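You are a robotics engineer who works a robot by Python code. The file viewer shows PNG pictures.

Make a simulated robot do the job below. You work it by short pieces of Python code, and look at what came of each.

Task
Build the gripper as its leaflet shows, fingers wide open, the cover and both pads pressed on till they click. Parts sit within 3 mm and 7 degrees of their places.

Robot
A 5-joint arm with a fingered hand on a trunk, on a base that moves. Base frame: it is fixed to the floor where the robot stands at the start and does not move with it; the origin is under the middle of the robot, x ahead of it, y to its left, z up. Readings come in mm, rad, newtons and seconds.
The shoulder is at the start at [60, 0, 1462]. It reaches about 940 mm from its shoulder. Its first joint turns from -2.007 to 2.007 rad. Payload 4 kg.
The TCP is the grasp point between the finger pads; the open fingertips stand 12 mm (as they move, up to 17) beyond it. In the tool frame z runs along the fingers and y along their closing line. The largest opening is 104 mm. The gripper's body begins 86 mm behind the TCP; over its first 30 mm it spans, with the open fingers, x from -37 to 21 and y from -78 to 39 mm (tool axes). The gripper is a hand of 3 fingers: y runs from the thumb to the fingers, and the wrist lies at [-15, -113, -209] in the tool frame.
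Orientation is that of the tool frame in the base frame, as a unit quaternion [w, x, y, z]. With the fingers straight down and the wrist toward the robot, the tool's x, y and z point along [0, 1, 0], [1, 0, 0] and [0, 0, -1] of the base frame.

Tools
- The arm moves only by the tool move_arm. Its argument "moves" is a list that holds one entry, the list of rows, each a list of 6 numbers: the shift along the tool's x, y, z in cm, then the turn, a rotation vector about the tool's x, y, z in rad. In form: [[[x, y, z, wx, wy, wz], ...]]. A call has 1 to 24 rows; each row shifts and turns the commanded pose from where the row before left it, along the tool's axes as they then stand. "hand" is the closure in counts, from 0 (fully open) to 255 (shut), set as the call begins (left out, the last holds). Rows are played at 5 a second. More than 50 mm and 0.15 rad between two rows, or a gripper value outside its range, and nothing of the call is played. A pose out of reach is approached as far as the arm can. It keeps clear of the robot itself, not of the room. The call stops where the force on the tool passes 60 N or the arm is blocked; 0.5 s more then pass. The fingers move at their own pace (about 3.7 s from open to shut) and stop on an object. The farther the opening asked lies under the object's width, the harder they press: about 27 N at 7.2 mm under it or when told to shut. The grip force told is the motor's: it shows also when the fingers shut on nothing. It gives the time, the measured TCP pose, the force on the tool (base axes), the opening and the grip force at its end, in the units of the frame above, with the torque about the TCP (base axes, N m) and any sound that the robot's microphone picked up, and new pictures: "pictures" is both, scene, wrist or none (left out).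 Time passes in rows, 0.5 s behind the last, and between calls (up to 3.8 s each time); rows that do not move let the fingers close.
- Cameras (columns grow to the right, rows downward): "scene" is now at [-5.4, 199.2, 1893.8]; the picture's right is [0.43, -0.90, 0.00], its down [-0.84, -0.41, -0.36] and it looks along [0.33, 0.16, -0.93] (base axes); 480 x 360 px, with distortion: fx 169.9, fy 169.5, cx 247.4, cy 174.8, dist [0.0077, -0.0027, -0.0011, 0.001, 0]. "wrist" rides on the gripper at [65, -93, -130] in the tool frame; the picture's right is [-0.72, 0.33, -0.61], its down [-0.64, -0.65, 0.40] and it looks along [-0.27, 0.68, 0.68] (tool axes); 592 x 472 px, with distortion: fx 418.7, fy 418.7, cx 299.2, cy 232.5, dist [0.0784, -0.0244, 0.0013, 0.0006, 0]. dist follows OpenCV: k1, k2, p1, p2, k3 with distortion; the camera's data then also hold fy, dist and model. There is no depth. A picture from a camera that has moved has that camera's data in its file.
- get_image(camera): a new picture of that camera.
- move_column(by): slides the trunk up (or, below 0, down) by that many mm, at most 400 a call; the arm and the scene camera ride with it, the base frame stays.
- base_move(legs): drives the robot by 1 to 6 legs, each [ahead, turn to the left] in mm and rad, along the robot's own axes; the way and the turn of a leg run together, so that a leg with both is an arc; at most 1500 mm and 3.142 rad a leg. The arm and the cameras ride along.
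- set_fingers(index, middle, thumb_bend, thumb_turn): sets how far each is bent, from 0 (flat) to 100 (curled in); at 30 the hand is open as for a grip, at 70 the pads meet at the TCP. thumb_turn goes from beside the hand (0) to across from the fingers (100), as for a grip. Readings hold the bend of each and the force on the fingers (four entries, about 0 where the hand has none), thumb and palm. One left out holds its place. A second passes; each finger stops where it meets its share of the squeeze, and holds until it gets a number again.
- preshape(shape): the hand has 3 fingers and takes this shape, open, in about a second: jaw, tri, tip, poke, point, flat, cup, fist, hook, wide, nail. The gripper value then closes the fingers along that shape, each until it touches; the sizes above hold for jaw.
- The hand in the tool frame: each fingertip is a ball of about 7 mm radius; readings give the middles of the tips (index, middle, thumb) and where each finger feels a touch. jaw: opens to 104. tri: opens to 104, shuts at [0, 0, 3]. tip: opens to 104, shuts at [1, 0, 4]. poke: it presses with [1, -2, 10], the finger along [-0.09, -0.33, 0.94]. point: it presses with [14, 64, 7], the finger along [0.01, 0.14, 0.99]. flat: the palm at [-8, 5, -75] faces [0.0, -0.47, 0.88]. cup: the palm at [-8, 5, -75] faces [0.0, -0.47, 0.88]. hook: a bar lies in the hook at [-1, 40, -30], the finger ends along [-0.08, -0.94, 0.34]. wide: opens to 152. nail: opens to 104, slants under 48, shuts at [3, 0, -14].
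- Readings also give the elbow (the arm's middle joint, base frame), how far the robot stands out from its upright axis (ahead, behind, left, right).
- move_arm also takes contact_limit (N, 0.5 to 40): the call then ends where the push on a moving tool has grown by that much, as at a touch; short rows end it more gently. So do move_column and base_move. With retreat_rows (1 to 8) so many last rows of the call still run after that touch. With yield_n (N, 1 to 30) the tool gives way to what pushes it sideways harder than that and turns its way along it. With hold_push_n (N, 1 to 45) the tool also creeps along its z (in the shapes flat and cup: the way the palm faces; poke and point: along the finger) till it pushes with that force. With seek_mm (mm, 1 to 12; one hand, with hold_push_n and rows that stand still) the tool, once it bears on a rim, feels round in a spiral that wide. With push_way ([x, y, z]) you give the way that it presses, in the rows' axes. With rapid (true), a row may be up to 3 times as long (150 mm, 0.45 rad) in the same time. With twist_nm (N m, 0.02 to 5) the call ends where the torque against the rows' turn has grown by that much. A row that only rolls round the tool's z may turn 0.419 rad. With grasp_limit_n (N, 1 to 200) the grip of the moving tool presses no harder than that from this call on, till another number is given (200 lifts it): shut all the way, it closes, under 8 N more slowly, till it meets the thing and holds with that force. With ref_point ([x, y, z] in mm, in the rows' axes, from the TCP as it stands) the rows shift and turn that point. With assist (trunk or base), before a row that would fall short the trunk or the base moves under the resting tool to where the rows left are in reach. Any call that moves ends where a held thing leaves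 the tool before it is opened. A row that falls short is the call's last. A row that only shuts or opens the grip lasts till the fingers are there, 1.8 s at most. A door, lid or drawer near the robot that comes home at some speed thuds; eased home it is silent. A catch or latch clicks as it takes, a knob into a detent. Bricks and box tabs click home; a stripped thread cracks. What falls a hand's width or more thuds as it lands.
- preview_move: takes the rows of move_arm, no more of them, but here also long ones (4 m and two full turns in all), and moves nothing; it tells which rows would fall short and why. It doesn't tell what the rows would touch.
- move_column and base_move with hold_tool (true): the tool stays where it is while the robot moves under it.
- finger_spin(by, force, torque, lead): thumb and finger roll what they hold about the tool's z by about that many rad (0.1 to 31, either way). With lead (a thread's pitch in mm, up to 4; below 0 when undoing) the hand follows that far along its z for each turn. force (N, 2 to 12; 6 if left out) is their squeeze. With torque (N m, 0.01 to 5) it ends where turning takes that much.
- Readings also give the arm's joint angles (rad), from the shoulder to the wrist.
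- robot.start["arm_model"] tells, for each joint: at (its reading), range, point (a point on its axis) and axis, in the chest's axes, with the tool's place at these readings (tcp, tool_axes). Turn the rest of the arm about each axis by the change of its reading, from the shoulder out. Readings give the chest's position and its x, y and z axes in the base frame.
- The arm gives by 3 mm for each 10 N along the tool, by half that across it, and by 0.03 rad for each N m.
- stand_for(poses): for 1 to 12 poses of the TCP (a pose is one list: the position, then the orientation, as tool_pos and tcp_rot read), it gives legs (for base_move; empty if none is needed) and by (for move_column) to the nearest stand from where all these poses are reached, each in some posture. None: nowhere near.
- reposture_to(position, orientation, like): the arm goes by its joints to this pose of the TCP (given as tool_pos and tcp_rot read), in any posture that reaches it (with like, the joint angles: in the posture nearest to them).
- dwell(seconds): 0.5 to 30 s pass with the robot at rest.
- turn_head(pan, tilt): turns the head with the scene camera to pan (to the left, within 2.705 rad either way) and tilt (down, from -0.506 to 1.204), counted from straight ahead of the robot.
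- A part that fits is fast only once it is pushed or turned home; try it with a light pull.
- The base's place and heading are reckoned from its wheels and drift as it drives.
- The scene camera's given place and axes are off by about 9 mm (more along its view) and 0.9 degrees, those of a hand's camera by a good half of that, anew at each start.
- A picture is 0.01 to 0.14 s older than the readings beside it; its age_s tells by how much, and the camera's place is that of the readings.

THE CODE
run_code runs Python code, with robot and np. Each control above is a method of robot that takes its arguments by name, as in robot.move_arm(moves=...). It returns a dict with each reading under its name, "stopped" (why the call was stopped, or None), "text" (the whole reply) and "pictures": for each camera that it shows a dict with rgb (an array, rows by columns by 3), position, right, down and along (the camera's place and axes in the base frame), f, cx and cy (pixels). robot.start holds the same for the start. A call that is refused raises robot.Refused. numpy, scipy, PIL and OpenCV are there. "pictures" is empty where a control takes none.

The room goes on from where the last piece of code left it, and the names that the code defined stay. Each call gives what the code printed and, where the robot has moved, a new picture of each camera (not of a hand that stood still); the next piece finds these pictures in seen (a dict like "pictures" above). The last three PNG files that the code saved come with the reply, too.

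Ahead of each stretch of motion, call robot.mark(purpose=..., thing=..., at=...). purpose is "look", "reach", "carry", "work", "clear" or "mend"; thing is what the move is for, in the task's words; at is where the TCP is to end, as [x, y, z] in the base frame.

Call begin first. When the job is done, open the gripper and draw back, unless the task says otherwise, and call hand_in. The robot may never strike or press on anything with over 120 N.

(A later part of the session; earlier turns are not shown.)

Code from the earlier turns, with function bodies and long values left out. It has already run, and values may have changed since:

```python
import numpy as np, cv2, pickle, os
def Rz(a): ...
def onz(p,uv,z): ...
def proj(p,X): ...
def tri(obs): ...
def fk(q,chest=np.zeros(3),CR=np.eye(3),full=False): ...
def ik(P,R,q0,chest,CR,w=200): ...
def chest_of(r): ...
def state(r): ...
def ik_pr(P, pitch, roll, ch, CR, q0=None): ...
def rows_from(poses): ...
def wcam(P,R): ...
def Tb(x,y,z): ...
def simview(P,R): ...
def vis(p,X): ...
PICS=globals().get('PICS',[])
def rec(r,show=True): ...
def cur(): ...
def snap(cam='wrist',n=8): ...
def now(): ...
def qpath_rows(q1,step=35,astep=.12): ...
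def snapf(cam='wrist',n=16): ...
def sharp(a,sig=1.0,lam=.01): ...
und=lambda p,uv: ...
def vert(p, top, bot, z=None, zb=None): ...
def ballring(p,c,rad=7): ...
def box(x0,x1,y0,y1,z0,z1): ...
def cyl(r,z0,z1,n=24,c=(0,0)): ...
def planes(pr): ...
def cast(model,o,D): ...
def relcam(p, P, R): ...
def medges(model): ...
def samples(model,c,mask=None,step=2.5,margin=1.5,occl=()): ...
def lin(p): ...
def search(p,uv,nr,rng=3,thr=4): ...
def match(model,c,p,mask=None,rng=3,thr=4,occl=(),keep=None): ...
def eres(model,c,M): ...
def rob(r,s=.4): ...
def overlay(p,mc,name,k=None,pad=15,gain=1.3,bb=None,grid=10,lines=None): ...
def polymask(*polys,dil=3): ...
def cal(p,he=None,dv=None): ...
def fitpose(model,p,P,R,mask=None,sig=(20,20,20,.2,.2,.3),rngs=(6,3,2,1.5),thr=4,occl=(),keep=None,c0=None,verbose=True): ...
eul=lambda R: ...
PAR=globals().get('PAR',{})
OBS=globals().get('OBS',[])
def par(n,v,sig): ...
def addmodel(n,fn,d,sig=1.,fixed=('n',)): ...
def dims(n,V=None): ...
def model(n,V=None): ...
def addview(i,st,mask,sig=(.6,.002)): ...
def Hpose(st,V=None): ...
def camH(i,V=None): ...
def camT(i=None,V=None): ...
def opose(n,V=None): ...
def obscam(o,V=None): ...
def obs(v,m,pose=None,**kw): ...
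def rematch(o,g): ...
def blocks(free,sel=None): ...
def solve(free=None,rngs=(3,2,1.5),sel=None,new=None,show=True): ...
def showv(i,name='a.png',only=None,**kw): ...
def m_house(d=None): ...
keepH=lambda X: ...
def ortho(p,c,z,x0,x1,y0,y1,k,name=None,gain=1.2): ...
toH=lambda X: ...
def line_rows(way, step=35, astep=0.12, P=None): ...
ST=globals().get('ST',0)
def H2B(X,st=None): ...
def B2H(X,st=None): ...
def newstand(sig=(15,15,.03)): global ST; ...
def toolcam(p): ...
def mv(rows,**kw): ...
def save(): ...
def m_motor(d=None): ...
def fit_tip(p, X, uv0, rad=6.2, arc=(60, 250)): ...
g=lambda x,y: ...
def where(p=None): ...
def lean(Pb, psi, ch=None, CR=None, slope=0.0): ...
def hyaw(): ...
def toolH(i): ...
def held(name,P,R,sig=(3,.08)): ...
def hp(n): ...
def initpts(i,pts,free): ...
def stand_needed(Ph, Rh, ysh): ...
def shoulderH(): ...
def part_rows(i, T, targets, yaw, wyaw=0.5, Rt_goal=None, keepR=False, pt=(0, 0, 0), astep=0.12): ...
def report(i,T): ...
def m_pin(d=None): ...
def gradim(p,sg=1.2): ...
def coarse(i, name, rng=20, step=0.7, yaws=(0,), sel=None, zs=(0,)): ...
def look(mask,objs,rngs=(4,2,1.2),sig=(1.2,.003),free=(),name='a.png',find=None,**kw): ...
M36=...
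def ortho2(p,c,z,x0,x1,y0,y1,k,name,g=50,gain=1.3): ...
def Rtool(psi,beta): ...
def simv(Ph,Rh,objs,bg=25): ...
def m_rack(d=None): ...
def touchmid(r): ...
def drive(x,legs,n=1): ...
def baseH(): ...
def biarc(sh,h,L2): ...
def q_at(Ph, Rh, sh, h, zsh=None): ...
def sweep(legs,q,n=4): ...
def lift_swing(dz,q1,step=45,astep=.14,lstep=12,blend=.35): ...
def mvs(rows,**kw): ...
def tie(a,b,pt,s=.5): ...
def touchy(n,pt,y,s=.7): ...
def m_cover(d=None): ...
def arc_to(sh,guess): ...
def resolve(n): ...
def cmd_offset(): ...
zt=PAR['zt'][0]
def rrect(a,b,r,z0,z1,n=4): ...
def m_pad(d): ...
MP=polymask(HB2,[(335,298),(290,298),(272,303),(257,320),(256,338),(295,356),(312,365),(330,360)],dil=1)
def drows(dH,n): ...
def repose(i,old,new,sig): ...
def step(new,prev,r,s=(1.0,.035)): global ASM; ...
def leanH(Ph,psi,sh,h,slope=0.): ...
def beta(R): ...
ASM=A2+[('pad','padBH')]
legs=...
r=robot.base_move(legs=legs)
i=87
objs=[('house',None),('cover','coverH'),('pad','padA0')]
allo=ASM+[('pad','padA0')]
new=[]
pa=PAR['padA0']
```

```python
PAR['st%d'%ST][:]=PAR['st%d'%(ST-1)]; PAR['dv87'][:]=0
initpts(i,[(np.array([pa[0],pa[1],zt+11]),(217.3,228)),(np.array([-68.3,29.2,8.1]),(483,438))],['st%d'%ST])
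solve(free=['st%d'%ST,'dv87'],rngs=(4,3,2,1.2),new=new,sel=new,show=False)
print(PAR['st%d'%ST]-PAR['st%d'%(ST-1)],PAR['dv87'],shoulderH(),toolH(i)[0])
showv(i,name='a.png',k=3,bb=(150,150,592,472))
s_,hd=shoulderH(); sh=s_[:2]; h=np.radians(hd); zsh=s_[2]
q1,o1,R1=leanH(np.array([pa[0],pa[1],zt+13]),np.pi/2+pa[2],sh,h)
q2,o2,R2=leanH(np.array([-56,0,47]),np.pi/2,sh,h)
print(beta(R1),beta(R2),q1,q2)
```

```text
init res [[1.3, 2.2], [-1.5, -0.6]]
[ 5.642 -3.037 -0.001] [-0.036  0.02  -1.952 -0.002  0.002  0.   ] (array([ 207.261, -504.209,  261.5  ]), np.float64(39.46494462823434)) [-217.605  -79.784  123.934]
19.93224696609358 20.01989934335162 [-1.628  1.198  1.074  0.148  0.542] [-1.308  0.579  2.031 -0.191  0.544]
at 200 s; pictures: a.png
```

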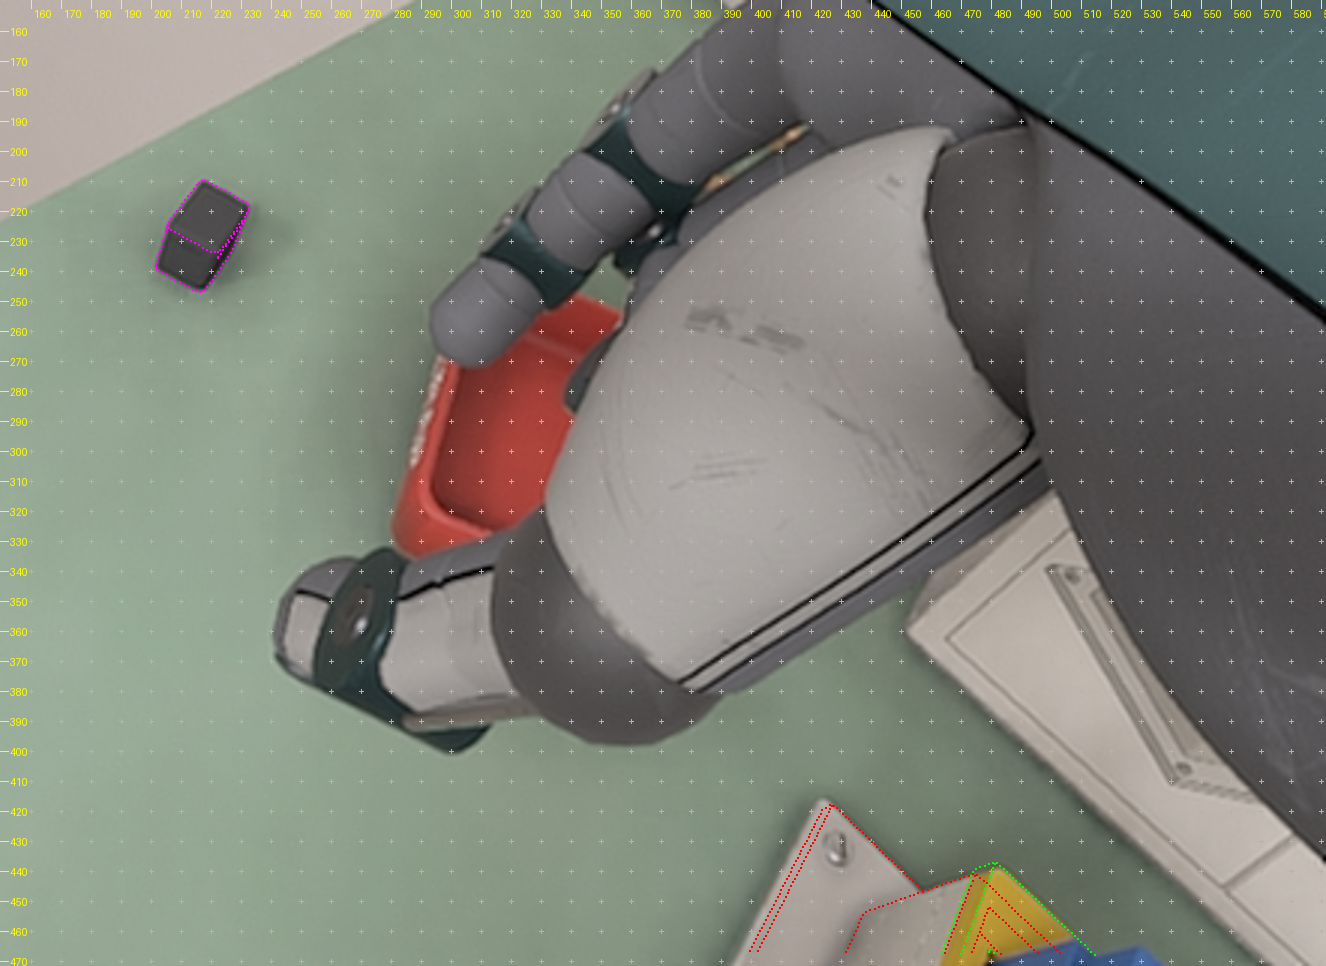

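```python
G=np.array([pa[0],pa[1],zt+11.])-R1@np.array([0,0,3.])
pit,ro,qg,ok=lean(H2B(G),hyaw()+np.pi/2+pa[2]); print(G,ok)
rows=line_rows([(H2B(G+[14,-14,70]),pit,ro,38),(H2B(G+[0,0,30]),pit,ro,22)],P=H2B(toolH(87)[0]))
r=mv(rows)
i=look(M36,[('pad','padA0')],find=6,k=5,bb=(200,200,380,400)); print(i,PAR['dv%d'%i],toolH(i)[0])
```

```text
[-333.008   35.553  -40.651] True
{'stopped': None, 't': 201.7, 'tool_pos': [384.9, 492.9, 844.8], 'tcp_rot': [-0.166, 0.28, 0.944, 0.049], 'ft_force': [-0.8, -0.3, -0.7], 'wrist_torque': [0.02, 0.03, -0.02], 'grip_width': 42.0, 'grasp_force': 0.1, 'bend': [55.0, 93.0, 54.0, 100.0], 'finger forces': [0.0, 0.0, 0.0, 0.1, 0.0, 0.1], 'fingertips': [[0.1, 26.3, 2.7], [-9.1, -3.6, -47.2], [-0.4, -27.9, 2.6]], 'joint angles': [-1.628, 1.131, 0.0, 1.107, 0.0, 0.182, 0.543], 'robot x, y, heading': [239.3, -257.2, -0.205], 'chest position': [241.9, -255.8, 1116.6]}
extra {"joints allow a turn about the tool's z of": [0.0, 0.0]}
snap 88 wrist
tool H [-333.319   37.976  -10.2  ] [108.173   0.026  19.939] | by cam [-332.304   35.887  -11.653] [108.31    0.056  19.898]
coarse dv88 [572.64   0.4    0.4    0.     0.  ]
88 [-0.132  0.351  0.231  0.001  0.001  0.001] [-332.869   36.001  -11.397]
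at 202 s; pictures: scene, wrist, a.png
```

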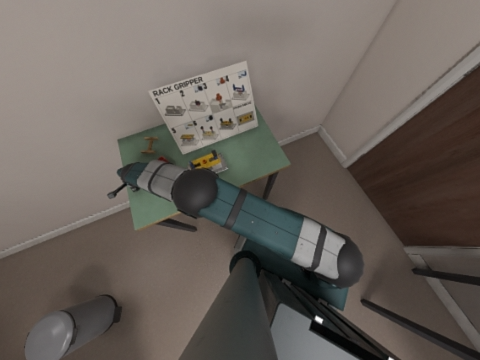

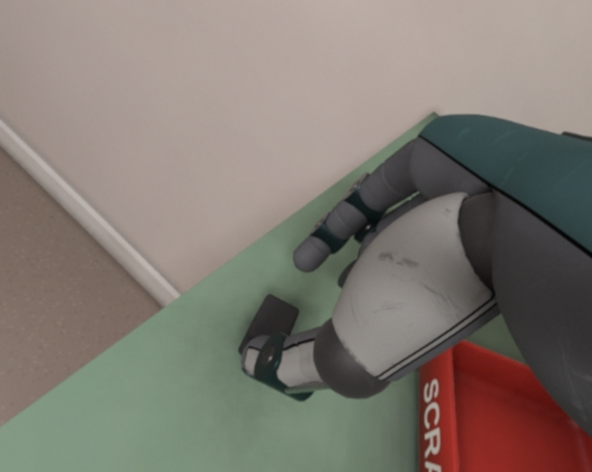

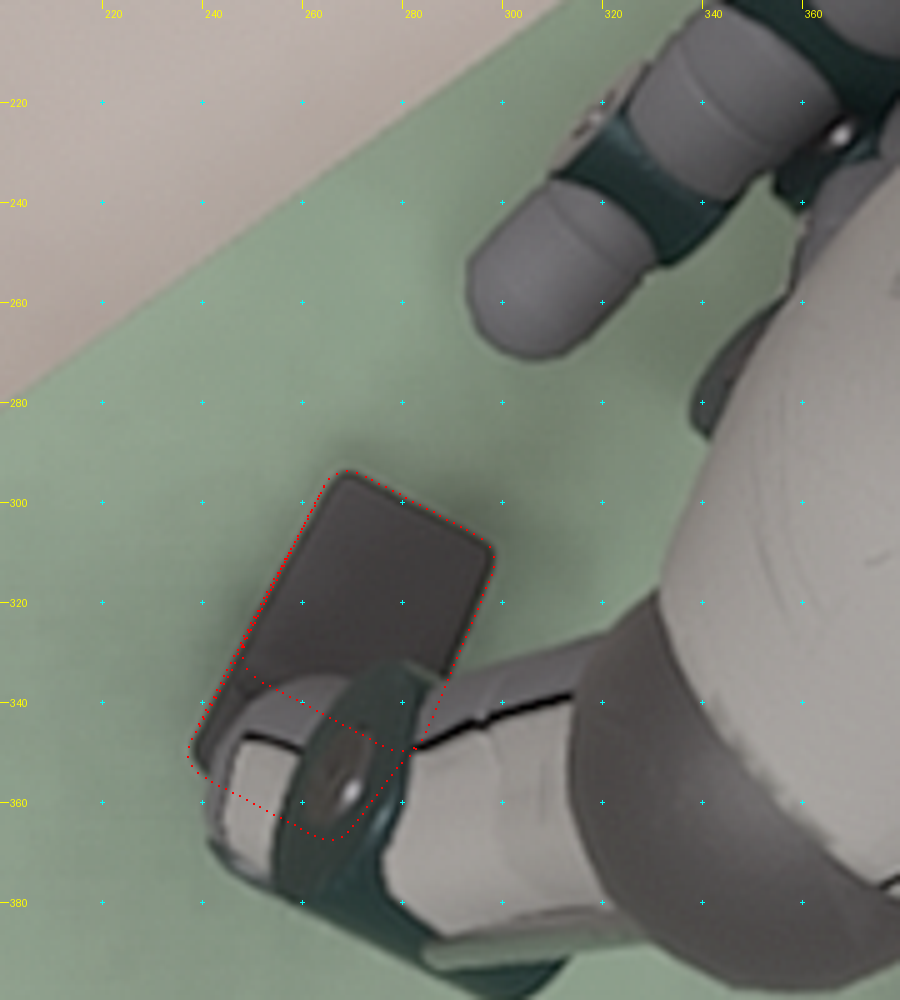

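```python
rows=line_rows([(H2B(G+[0,0,0.6]),None,None,5)],P=H2B(toolH(88)[0]))
r=mv(rows,contact_limit=3)
i=look(M36,[('pad','padA0')],find=6,k=5,bb=(200,200,380,400)); print(i,PAR['dv%d'%i],toolH(i)[0])
```

```text
{'stopped': None, 't': 203.4, 'tool_pos': [384.1, 491.0, 818.1], 'tcp_rot': [-0.166, 0.279, 0.945, 0.048], 'ft_force': [-0.2, -0.6, 0.4], 'wrist_torque': [-0.05, 0.02, 0.03], 'grip_width': 42.0, 'grasp_force': 0.0, 'bend': [55.0, 93.0, 54.0, 100.0], 'finger forces': [0.1, 0.0, 0.1, 0.0, 0.0, 0.1], 'fingertips': [[-0.2, 27.3, 4.4], [-9.1, -3.6, -47.2], [-0.4, -27.9, 2.6]], 'joint angles': [-1.628, 1.187, 0.0, 1.08, 0.0, 0.154, 0.543], 'robot x, y, heading': [239.3, -257.2, -0.205], 'chest position': [241.9, -255.8, 1116.6]}
extra {"joints allow a turn about the tool's z of": [0.0, 0.0]}
snap 89 wrist
tool H [-332.34    36.162  -36.9  ] [108.333   0.109  19.894] | by cam [-332.108   35.318  -38.366] [108.305   0.063  19.906]
coarse dv89 [734.22  -0.4    0.4    0.     0.  ]
89 [-0.213  0.233  0.008  0.001  0.001  0.001] [-332.658   35.228  -38.377]
at 203 s; pictures: scene, wrist, a.png
```

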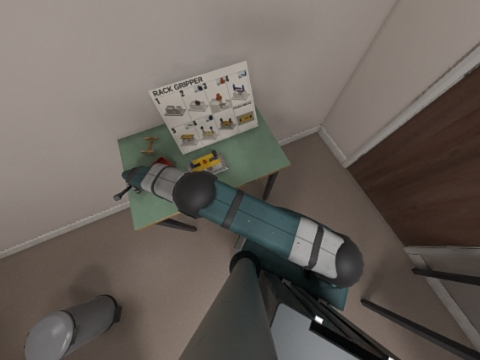

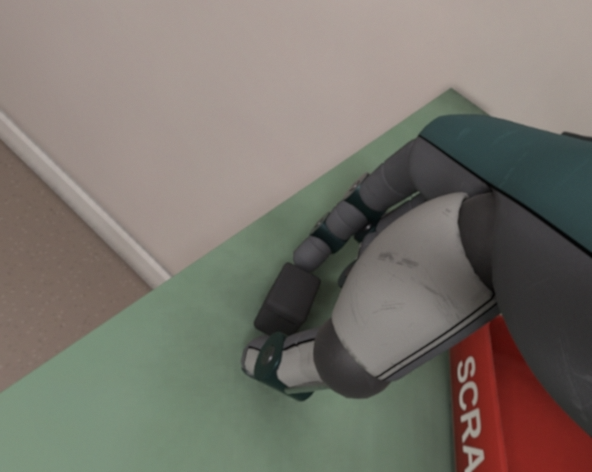

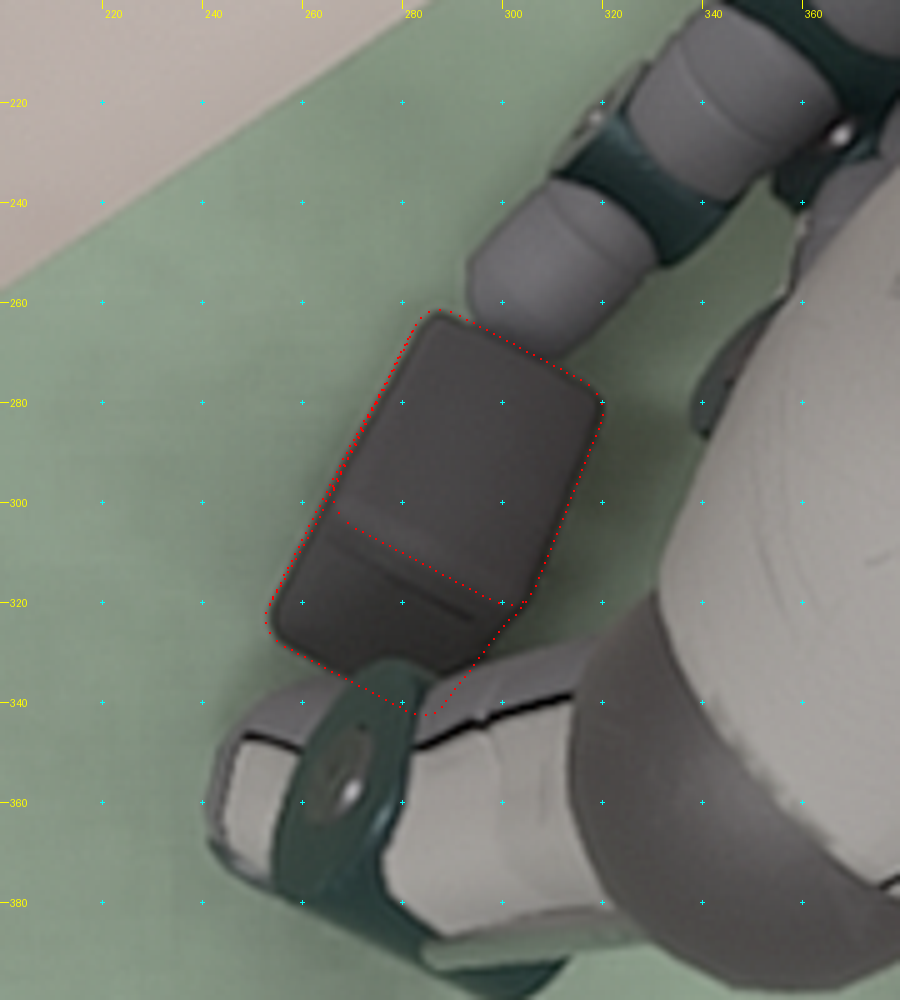

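```python
ex=H2B(np.array([1.,0,0]))-H2B(np.array([0.,0,0])); ey=H2B(np.array([0,1.,0]))-H2B(np.array([0.,0,0]))
P,R,q,ch,CR=now()
r=mv(drows((-0.3,0,-0.8),1)+[[0]*6]*4,hand=255,grasp_limit_n=16)
Pt,Rt=toolH(89); Pt=Pt+[-.3,0,-.8]
Pp=np.array([pa[0],pa[1],zt]); Rp=Rz(pa[2])
held('T_a1',Rt.T@(Pp-Pt),Rt.T@Rp,sig=(1.2,.04))
if r['grasp_force']>10 and 18<r['grip_width']<27:
    robot.mark(purpose='carry',thing='pad',at=[float(x) for x in H2B(np.array([-55,0,49.]))])
    P=now()[0]
    r=mv(line_rows([(P+np.array([0,0,8.]),None,None,8),(P+np.array([0,0,45.]),None,None,19)]))
    touchy('T_a1',(0,0,11),touchmid(r)[1])
    i=look(MP,[('pad','T_a1')],free=['T_a1'],k=5,bb=(200,200,380,400)); report(i,'T_a1'); print(i)
```

```text
{'stopped': None, 't': 206.3, 'tool_pos': [383.7, 490.4, 817.5], 'tcp_rot': [-0.166, 0.279, 0.945, 0.048], 'ft_force': [0.5, 0.1, 0.0], 'wrist_torque': [0.0, 0.01, 0.0], 'grip_width': 23.3, 'grasp_force': 15.5, 'bend': [62.0, 100.0, 63.0, 100.0], 'finger forces': [14.4, 0.0, 0.0, 0.0, 14.5, 0.0], 'fingertips': [[1.1, 18.7, 3.1], [-8.0, -2.1, -58.7], [0.4, -15.3, 2.6]], 'joint angles': [-1.628, 1.189, 0.0, 1.08, 0.0, 0.152, 0.543], 'robot x, y, heading': [239.7, -257.3, -0.205], 'chest position': [242.2, -255.8, 1116.5]}
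extra {'mean force': [0.0, 0.06, -0.01], 'touch': [[0.4, 13.7, 3.0], None, [-0.9, -9.6, 2.0]], "joints allow a turn about the tool's z of": [0.0, 0.0]}
{'stopped': None, 't': 207.4, 'tool_pos': [384.3, 491.0, 862.8], 'tcp_rot': [-0.167, 0.28, 0.944, 0.049], 'ft_force': [-0.6, 0.3, -0.5], 'wrist_torque': [-0.02, 0.01, 0.0], 'grip_width': 23.1, 'grasp_force': 15.6, 'bend': [62.0, 100.0, 63.0, 100.0], 'finger forces': [13.9, 0.0, 0.0, 0.0, 14.0, 0.0], 'fingertips': [[1.1, 18.7, 3.1], [-8.0, -2.1, -58.7], [-0.6, -16.4, 2.0]], 'joint angles': [-1.628, 1.096, 0.0, 1.121, 0.0, 0.204, 0.543], 'robot x, y, heading': [239.6, -257.3, -0.205], 'chest position': [242.2, -255.7, 1116.5]}
extra {'touch': [[1.2, 13.9, 3.0], None, [-0.4, -9.9, 1.8]], "joints allow a turn about the tool's z of": [0.0, 0.0]}
snap 90 wrist
tool H [-332.214   36.318    7.8  ] [108.179   0.058  20.047] | by cam [-332.031   35.555    7.395] [108.372   0.101  19.828]
he [-0.627  6.549 -8.343] [ 0.328  0.187 -0.405] dv [0. 0. 0.] tool [-332.031   35.555    7.395] 
part in H [-333.801   36.483   -8.106] [17.022 -2.    -0.298] [('pad', 56, 0.14)]
90
at 207 s; pictures: scene, wrist, a.png
```

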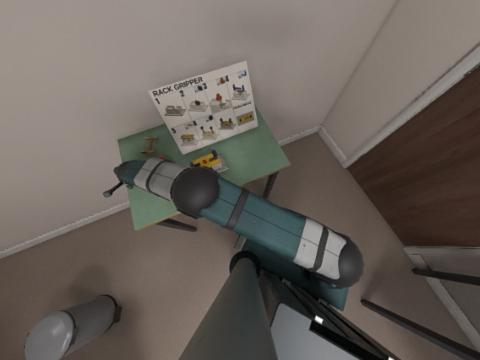

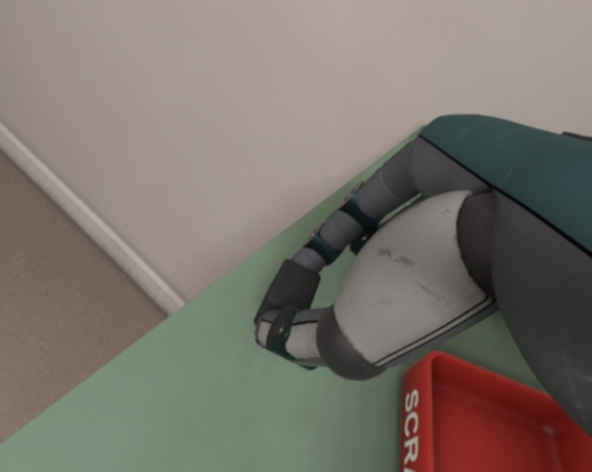

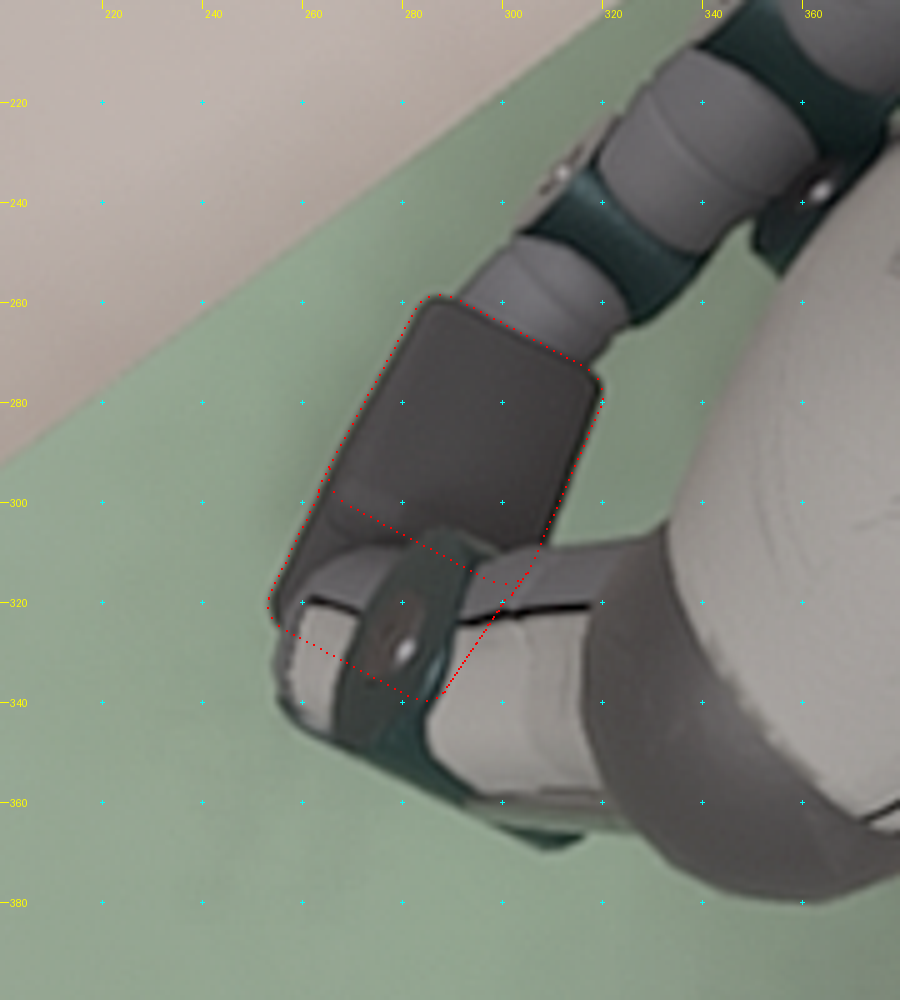

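```python
rows=part_rows(90,'T_a1',[((-270,28,42),42),((-120,8,72),42),((-70,2,68),26),((-55.7,0.2,61),16)],0.0,wyaw=0.0,keepR=False)
print(len(rows))
r=mv(rows)
held('T_a2',*opose('T_a1'),sig=(.7,.025)); tie('T_a1','T_a2',(0,0,11),.5); touchy('T_a2',(0,0,11),touchmid(r)[1])
i=look(MP,[('pad','T_a2')]+ASM,free=['T_a2'],find=6,k=4); report(i,'T_a2'); print(i)
```

```text
part will stand at [-3.242 -0.    -0.   ] tool [-53.826  -1.395  76.435]
9
{'stopped': None, 't': 209.5, 'tool_pos': [528.4, 251.2, 931.9], 'tcp_rot': [-0.17, 0.439, 0.878, 0.087], 'ft_force': [0.2, -0.5, 0.2], 'wrist_torque': [0.0, -0.01, -0.01], 'grip_width': 23.1, 'grasp_force': 15.5, 'bend': [62.0, 100.0, 63.0, 100.0], 'finger forces': [13.6, 0.0, 0.0, 0.0, 13.6, 0.0], 'fingertips': [[0.4, 17.2, 2.8], [-8.0, -2.1, -58.7], [0.8, -16.7, 2.0]], 'joint angles': [-1.311, 0.503, 0.0, 2.056, 0.0, -0.159, 0.588], 'robot x, y, heading': [239.6, -257.3, -0.205], 'chest position': [242.2, -256.0, 1116.6]}
extra {'touch': [[1.3, 13.4, 2.8], None, [0.6, -11.5, 2.1]], "joints allow a turn about the tool's z of": [0.0, 0.0]}
snap 91 wrist
tool H [-55.028  -1.588  76.9  ] [88.041 -0.201 22.017] | by cam [-56.051  -3.176  78.048] [88.147 -0.319 21.94 ]
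coarse dv91 [10312.85    -1.2     -0.4      0.       0.  ]
he [-0.627  6.549 -8.343] [ 0.328  0.187 -0.405] dv [-1.949  0.27   3.067] tool [-57.51   -4.833  80.896] 
part in H [-59.828  -3.278  65.528] [-4.084  0.95  -0.065] [('pad', 56, 0.15), ('house', 5, 0.48), ('cover', 386, 0.22), ('rack', 37, 0.44), ('rack', 43, 0.32), ('pin', 62, 0.17), ('pad', 115, 0.2)]
91
at 210 s; pictures: scene, wrist, a.png
```

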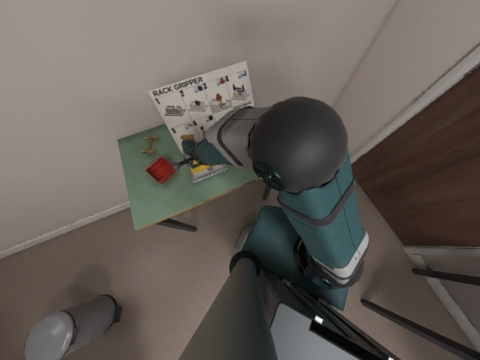

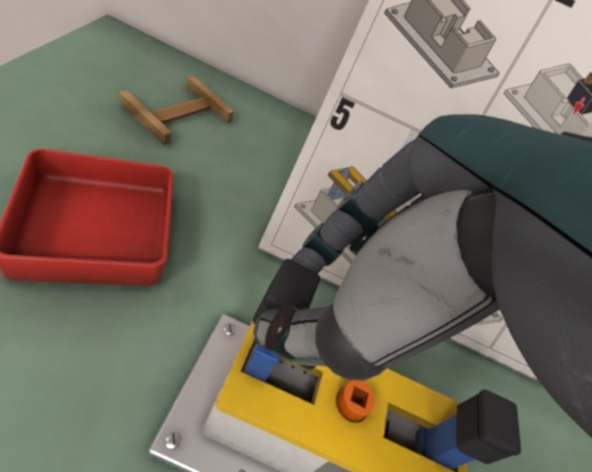

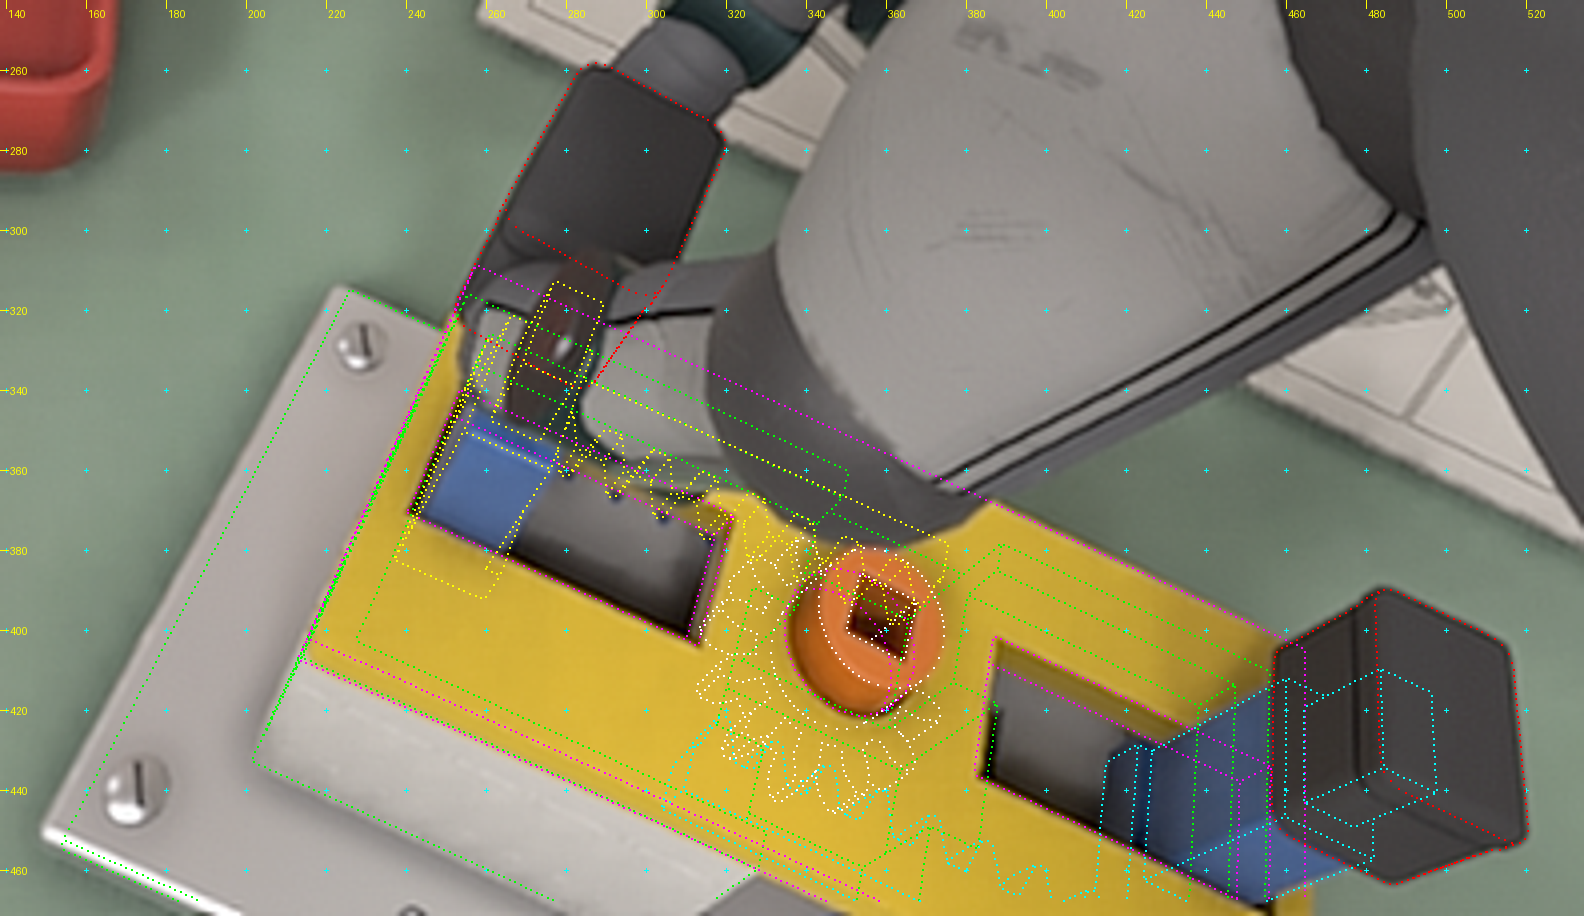

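```python
os_=repose(91,'rackLH4@c1','rackLH4@a2',[1,.3,.3,.01]); ASM[2]=('rack','rackLH4@a2')
os_=[o for o in OBS if o['v']>=87]
solve(free=['st%d'%ST,'dv87','dv88','dv89','dv91','T_a1','T_a2','rackLH4@a2'],rngs=(3,2,1.2),new=os_,sel=os_,show=False)
report(91,'T_a2'); print(PAR['dv87'],PAR['dv88'],PAR['dv91'],PAR['rackLH4@a2'])
resolve(14)
report(91,'T_a2'); print(PAR['dv87'],PAR['dv88'],PAR['dv91'],PAR['rackLH4@a2'],PAR['padBH'],PAR['d_pad'],PAR['zh'],PAR['zt'])
Po,Ro=opose('T_a2'); print('centre in tool',Po+Ro@[0,0,11])
showv(91,name='a.png',k=5,bb=(140,250,400,472))
```

```text
he [-0.627  6.549 -8.343] [ 0.328  0.187 -0.405] dv [-0.681  0.334  2.795] tool [-57.671  -4.82   80.732] 
part in H [-59.958  -3.285  65.401] [-4.139  0.841 -0.026] [('pad', 55, 0.12), ('house', 7, 0.62), ('cover', 386, 0.23), ('rack', 44, 0.33), ('rack', 43, 0.31), ('pin', 62, 0.17), ('pad', 116, 0.23)]
[ 0.416  0.018 -1.858 -0.003  0.     0.002] [ 0.158 -0.038  0.144  0.     0.     0.   ] [-0.681  0.334  2.795  0.001  0.002 -0.002] [-55.194   0.488  -9.612   0.019]
he [-0.493  6.593 -8.203] [ 0.339  0.164 -0.423] dv [-0.221  0.221  1.515] tool [-57.576  -4.384  79.395] 
part in H [-59.786  -2.808  64.002] [-3.923  0.774  0.017] [('pad', 56, 0.14), ('house', 21, 1.11), ('cover', 389, 0.2), ('rack', 48, 0.32), ('rack', 44, 0.15), ('pin', 63, 0.19), ('pad', 117, 0.14)]
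[ 0.002 -0.483 -1.13  -0.003  0.001  0.001] [0.108 0.216 0.212 0.001 0.    0.001] [-0.221  0.221  1.515  0.     0.002 -0.001] [-55.109   0.319  -9.697   0.02 ] [55.405  0.893 34.028  0.01 ] [ 8.744 11.781 22.16   0.227  3.851  2.47 ] [854.984] [-54.462]
centre in tool [0.313 1.466 4.874]
at 210 s; pictures: a.png
```

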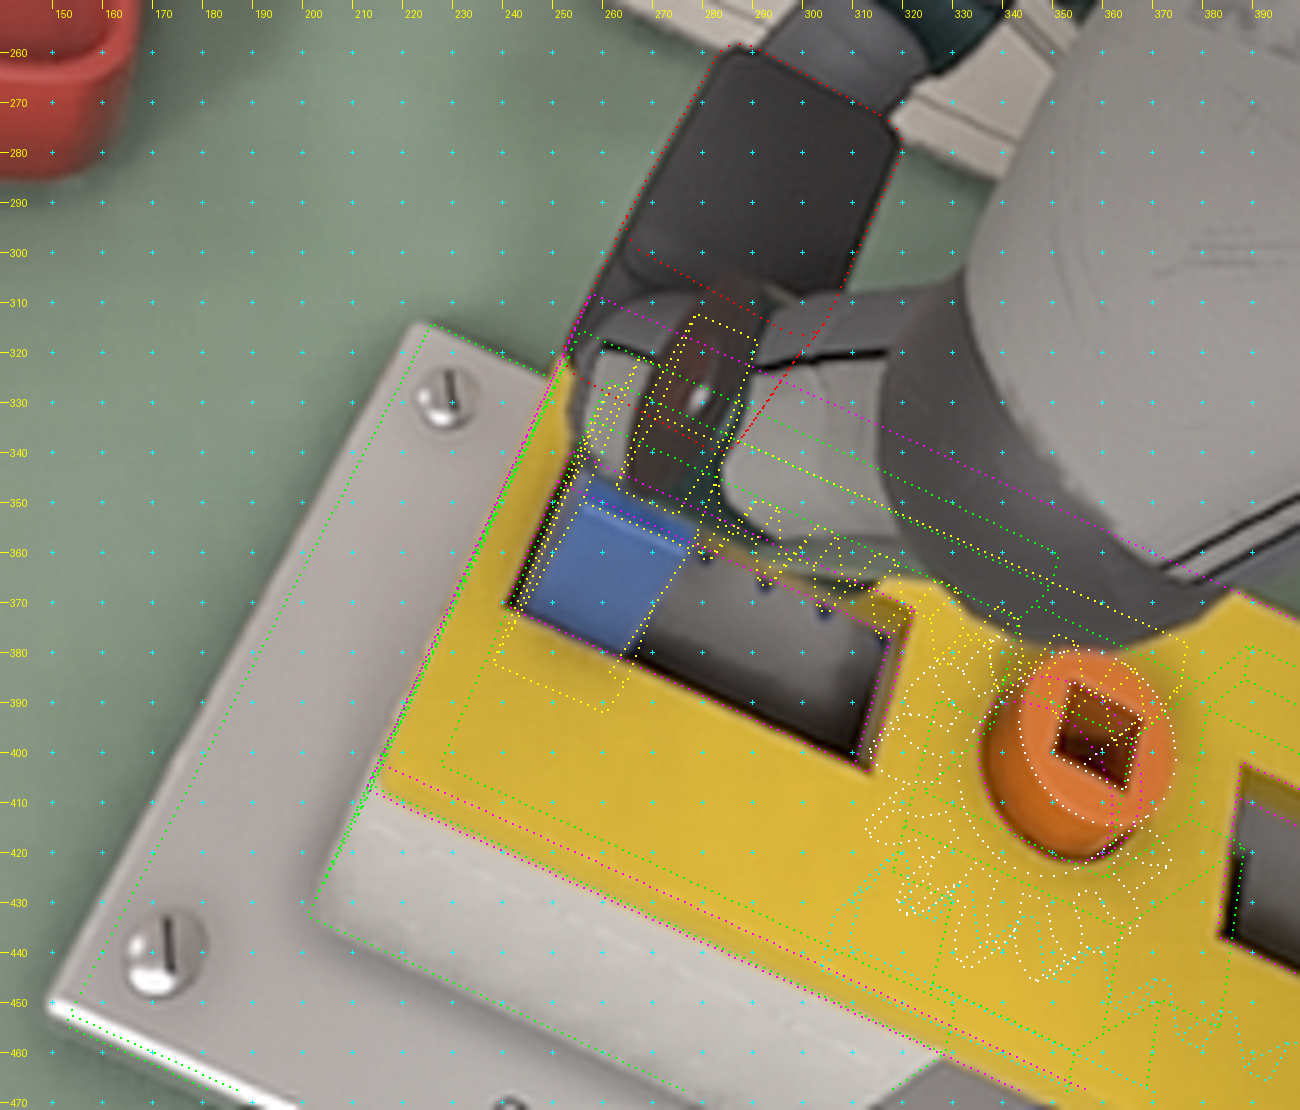

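```python
rows=part_rows(91,'T_a2',[((-55.6,0.0,55),5),((-55.2,0.3,51.5),4)],0.0,wyaw=1.0,keepR=False)
r=mv(rows)
held('T_a3',*opose('T_a2'),sig=(.7,.025)); tie('T_a2','T_a3',(0,0,11),.5); touchy('T_a3',(0,0,11),touchmid(r)[1])
i=look(MP,[('pad','T_a3')]+ASM,free=['T_a3'],find=4,k=4); report(i,'T_a3'); print(i)
Po,Ro=opose('T_a3'); print('centre in tool',Po+Ro@[0,0,11])
```

```text
part will stand at [-1.529 -1.648  0.752] tool [-53.585  -1.363  66.958]
{'stopped': None, 't': 210.6, 'tool_pos': [532.9, 248.8, 918.6], 'tcp_rot': [-0.15, 0.421, 0.891, 0.078], 'ft_force': [0.2, 0.5, 0.6], 'wrist_torque': [0.0, -0.01, 0.0], 'grip_width': 22.8, 'grasp_force': 16.0, 'bend': [62.0, 100.0, 63.0, 100.0], 'finger forces': [13.7, 0.1, 0.0, 0.1, 13.8, 0.1], 'fingertips': [[0.4, 17.2, 2.8], [-8.0, -2.1, -58.7], [0.8, -16.7, 2.0]], 'joint angles': [-1.304, 0.536, 0.0, 2.042, 0.0, -0.168, 0.522], 'robot x, y, heading': [239.6, -257.3, -0.205], 'chest position': [242.2, -255.9, 1116.6]}
extra {'touch': [[1.5, 13.0, 3.2], None, [0.6, -11.3, 2.1]], "joints allow a turn about the tool's z of": [0.0, 0.0]}
snap 92 wrist
tool H [-51.408  -0.538  63.616] [90.277 -0.728 19.457] | by cam [-51.479   0.675  63.861] [90.149 -0.897 19.462]
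coarse dv92 [8761.9   -1.6   -0.     0.     0. ]
he [-0.493  6.593 -8.203] [ 0.339  0.164 -0.423] dv [-1.813 -0.619  1.981] tool [-52.699  -1.524  65.492] 
part in H [-54.404   0.124  50.195] [-1.418 -1.421  0.464] [('pad', 53, 0.07), ('house', 13, 0.26), ('cover', 401, 0.23), ('rack', 43, 0.31), ('rack', 48, 0.12), ('pin', 64, 0.15), ('pad', 116, 0.18)]
92
centre in tool [0.409 1.519 4.732]
at 211 s; pictures: scene, wrist, a.png
```

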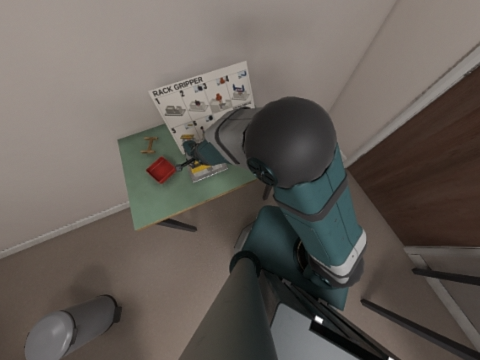

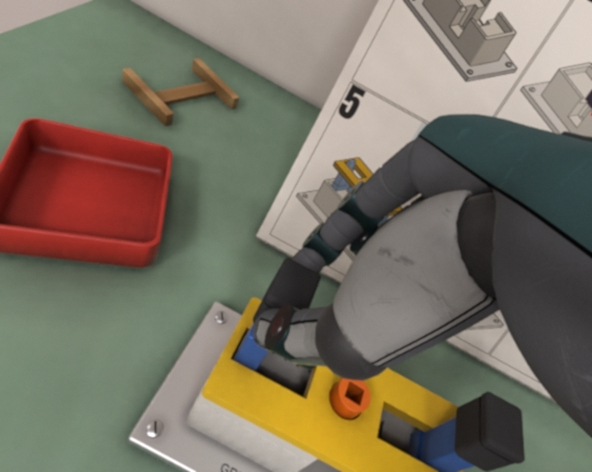

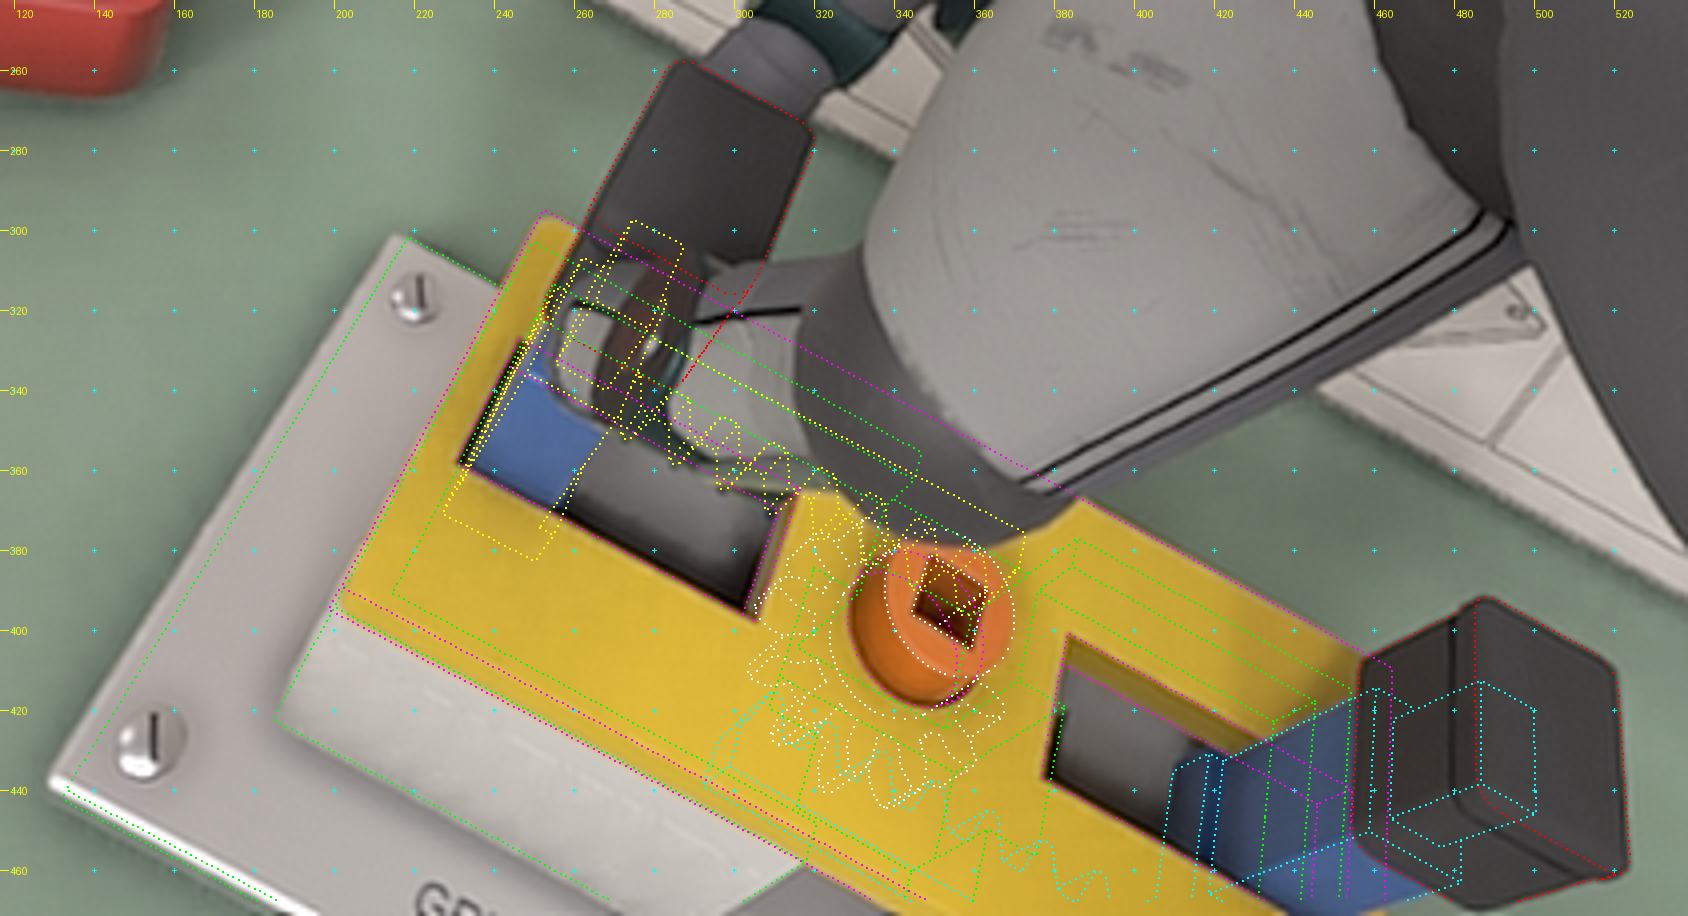

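```python
rows=part_rows(92,'T_a3',[((-55.15,0.25,50.0),2),((-55.15,0.25,44),1.2),((-55.6,0.2,36.5),1.5)],0.0,wyaw=1.0,keepR=True)
r=mv(rows,contact_limit=3.0)
print([l for l in r['text'].split('\n') if 'heard' in l or 'stop' in l or 'force' in l])
i=step('T_a4','T_a3',r); print(i)
```

```text
part will stand at [-1.312 -1.421  0.464] tool [-53.892  -1.444  51.797]
{'stopped': "stopped in row 4: the force on the tool changed by as much as was asked; the commanded pose now lies on the row's line, as far along as the tool got", 't': 211.9, 'tool_pos': [532.9, 248.8, 918.2], 'tcp_rot': [-0.15, 0.421, 0.891, 0.078], 'ft_force': [1.2, 1.0, 1.0], 'wrist_torque': [0.0, 0.0, -0.02], 'grip_width': 22.8, 'grasp_force': 16.4, 'bend': [62.0, 100.0, 63.0, 100.0], 'finger forces': [13.6, 0.0, 0.1, 0.1, 13.9, 0.1], 'fingertips': [[0.4, 17.2, 2.8], [-8.0, -2.1, -58.7], [0.8, -16.7, 2.0]], 'joint angles': [-1.304, 0.538, 0.0, 2.042, 0.0, -0.169, 0.524], 'robot x, y, heading': [241.3, -255.0, -0.209], 'chest position': [242.3, -256.0, 1116.5]}
extra {'touch': [[1.4, 12.9, 3.4], None, [0.8, -10.7, 1.6]], "joints allow a turn about the tool's z of": [0.0, 0.0], 'stopped in row 4': "the force on the tool changed by as much as was asked; the commanded pose now lies on the row's line, as far along as the tool got"}
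['ft_force: [1.2, 1.0, 1.0]', 'grasp_force: 16.4', 'finger forces: [13.6, 0.0, 0.1, 0.1, 13.9, 0.1]', "stopped in row 4: the force on the tool changed by as much as was asked; the commanded pose now lies on the row's line, as far along as the tool got"]
snap 93 wrist
tool H [-51.408  -0.538  63.216] [90.277 -0.728 19.457] | by cam [-51.606   0.749  63.462] [90.14  -0.902 19.487]
coarse dv93 [8712.35   -1.6    -0.8     0.      0.  ]
he [-0.493  6.593 -8.203] [ 0.339  0.164 -0.423] dv [-1.905 -0.784  2.041] tool [-52.692  -1.634  65.154] 
part in H [-54.628  -0.024  50.007] [-2.122 -1.03   0.27 ] [('pad', 54, 0.13), ('house', 20, 0.24), ('cover', 382, 0.23), ('rack', 25, 0.61), ('rack', 46, 0.12), ('pin', 61, 0.2), ('pad', 111, 0.17)]
rackLH4@a4 [-56.25   0.4   -9.65] 1.1
rackRH5@a4 [55.33  0.93 -9.78] 179.8
pinH6@a4 [ 0.45  0.65 -9.89] -2.1
93
at 212 s; pictures: scene, wrist, a.png
```

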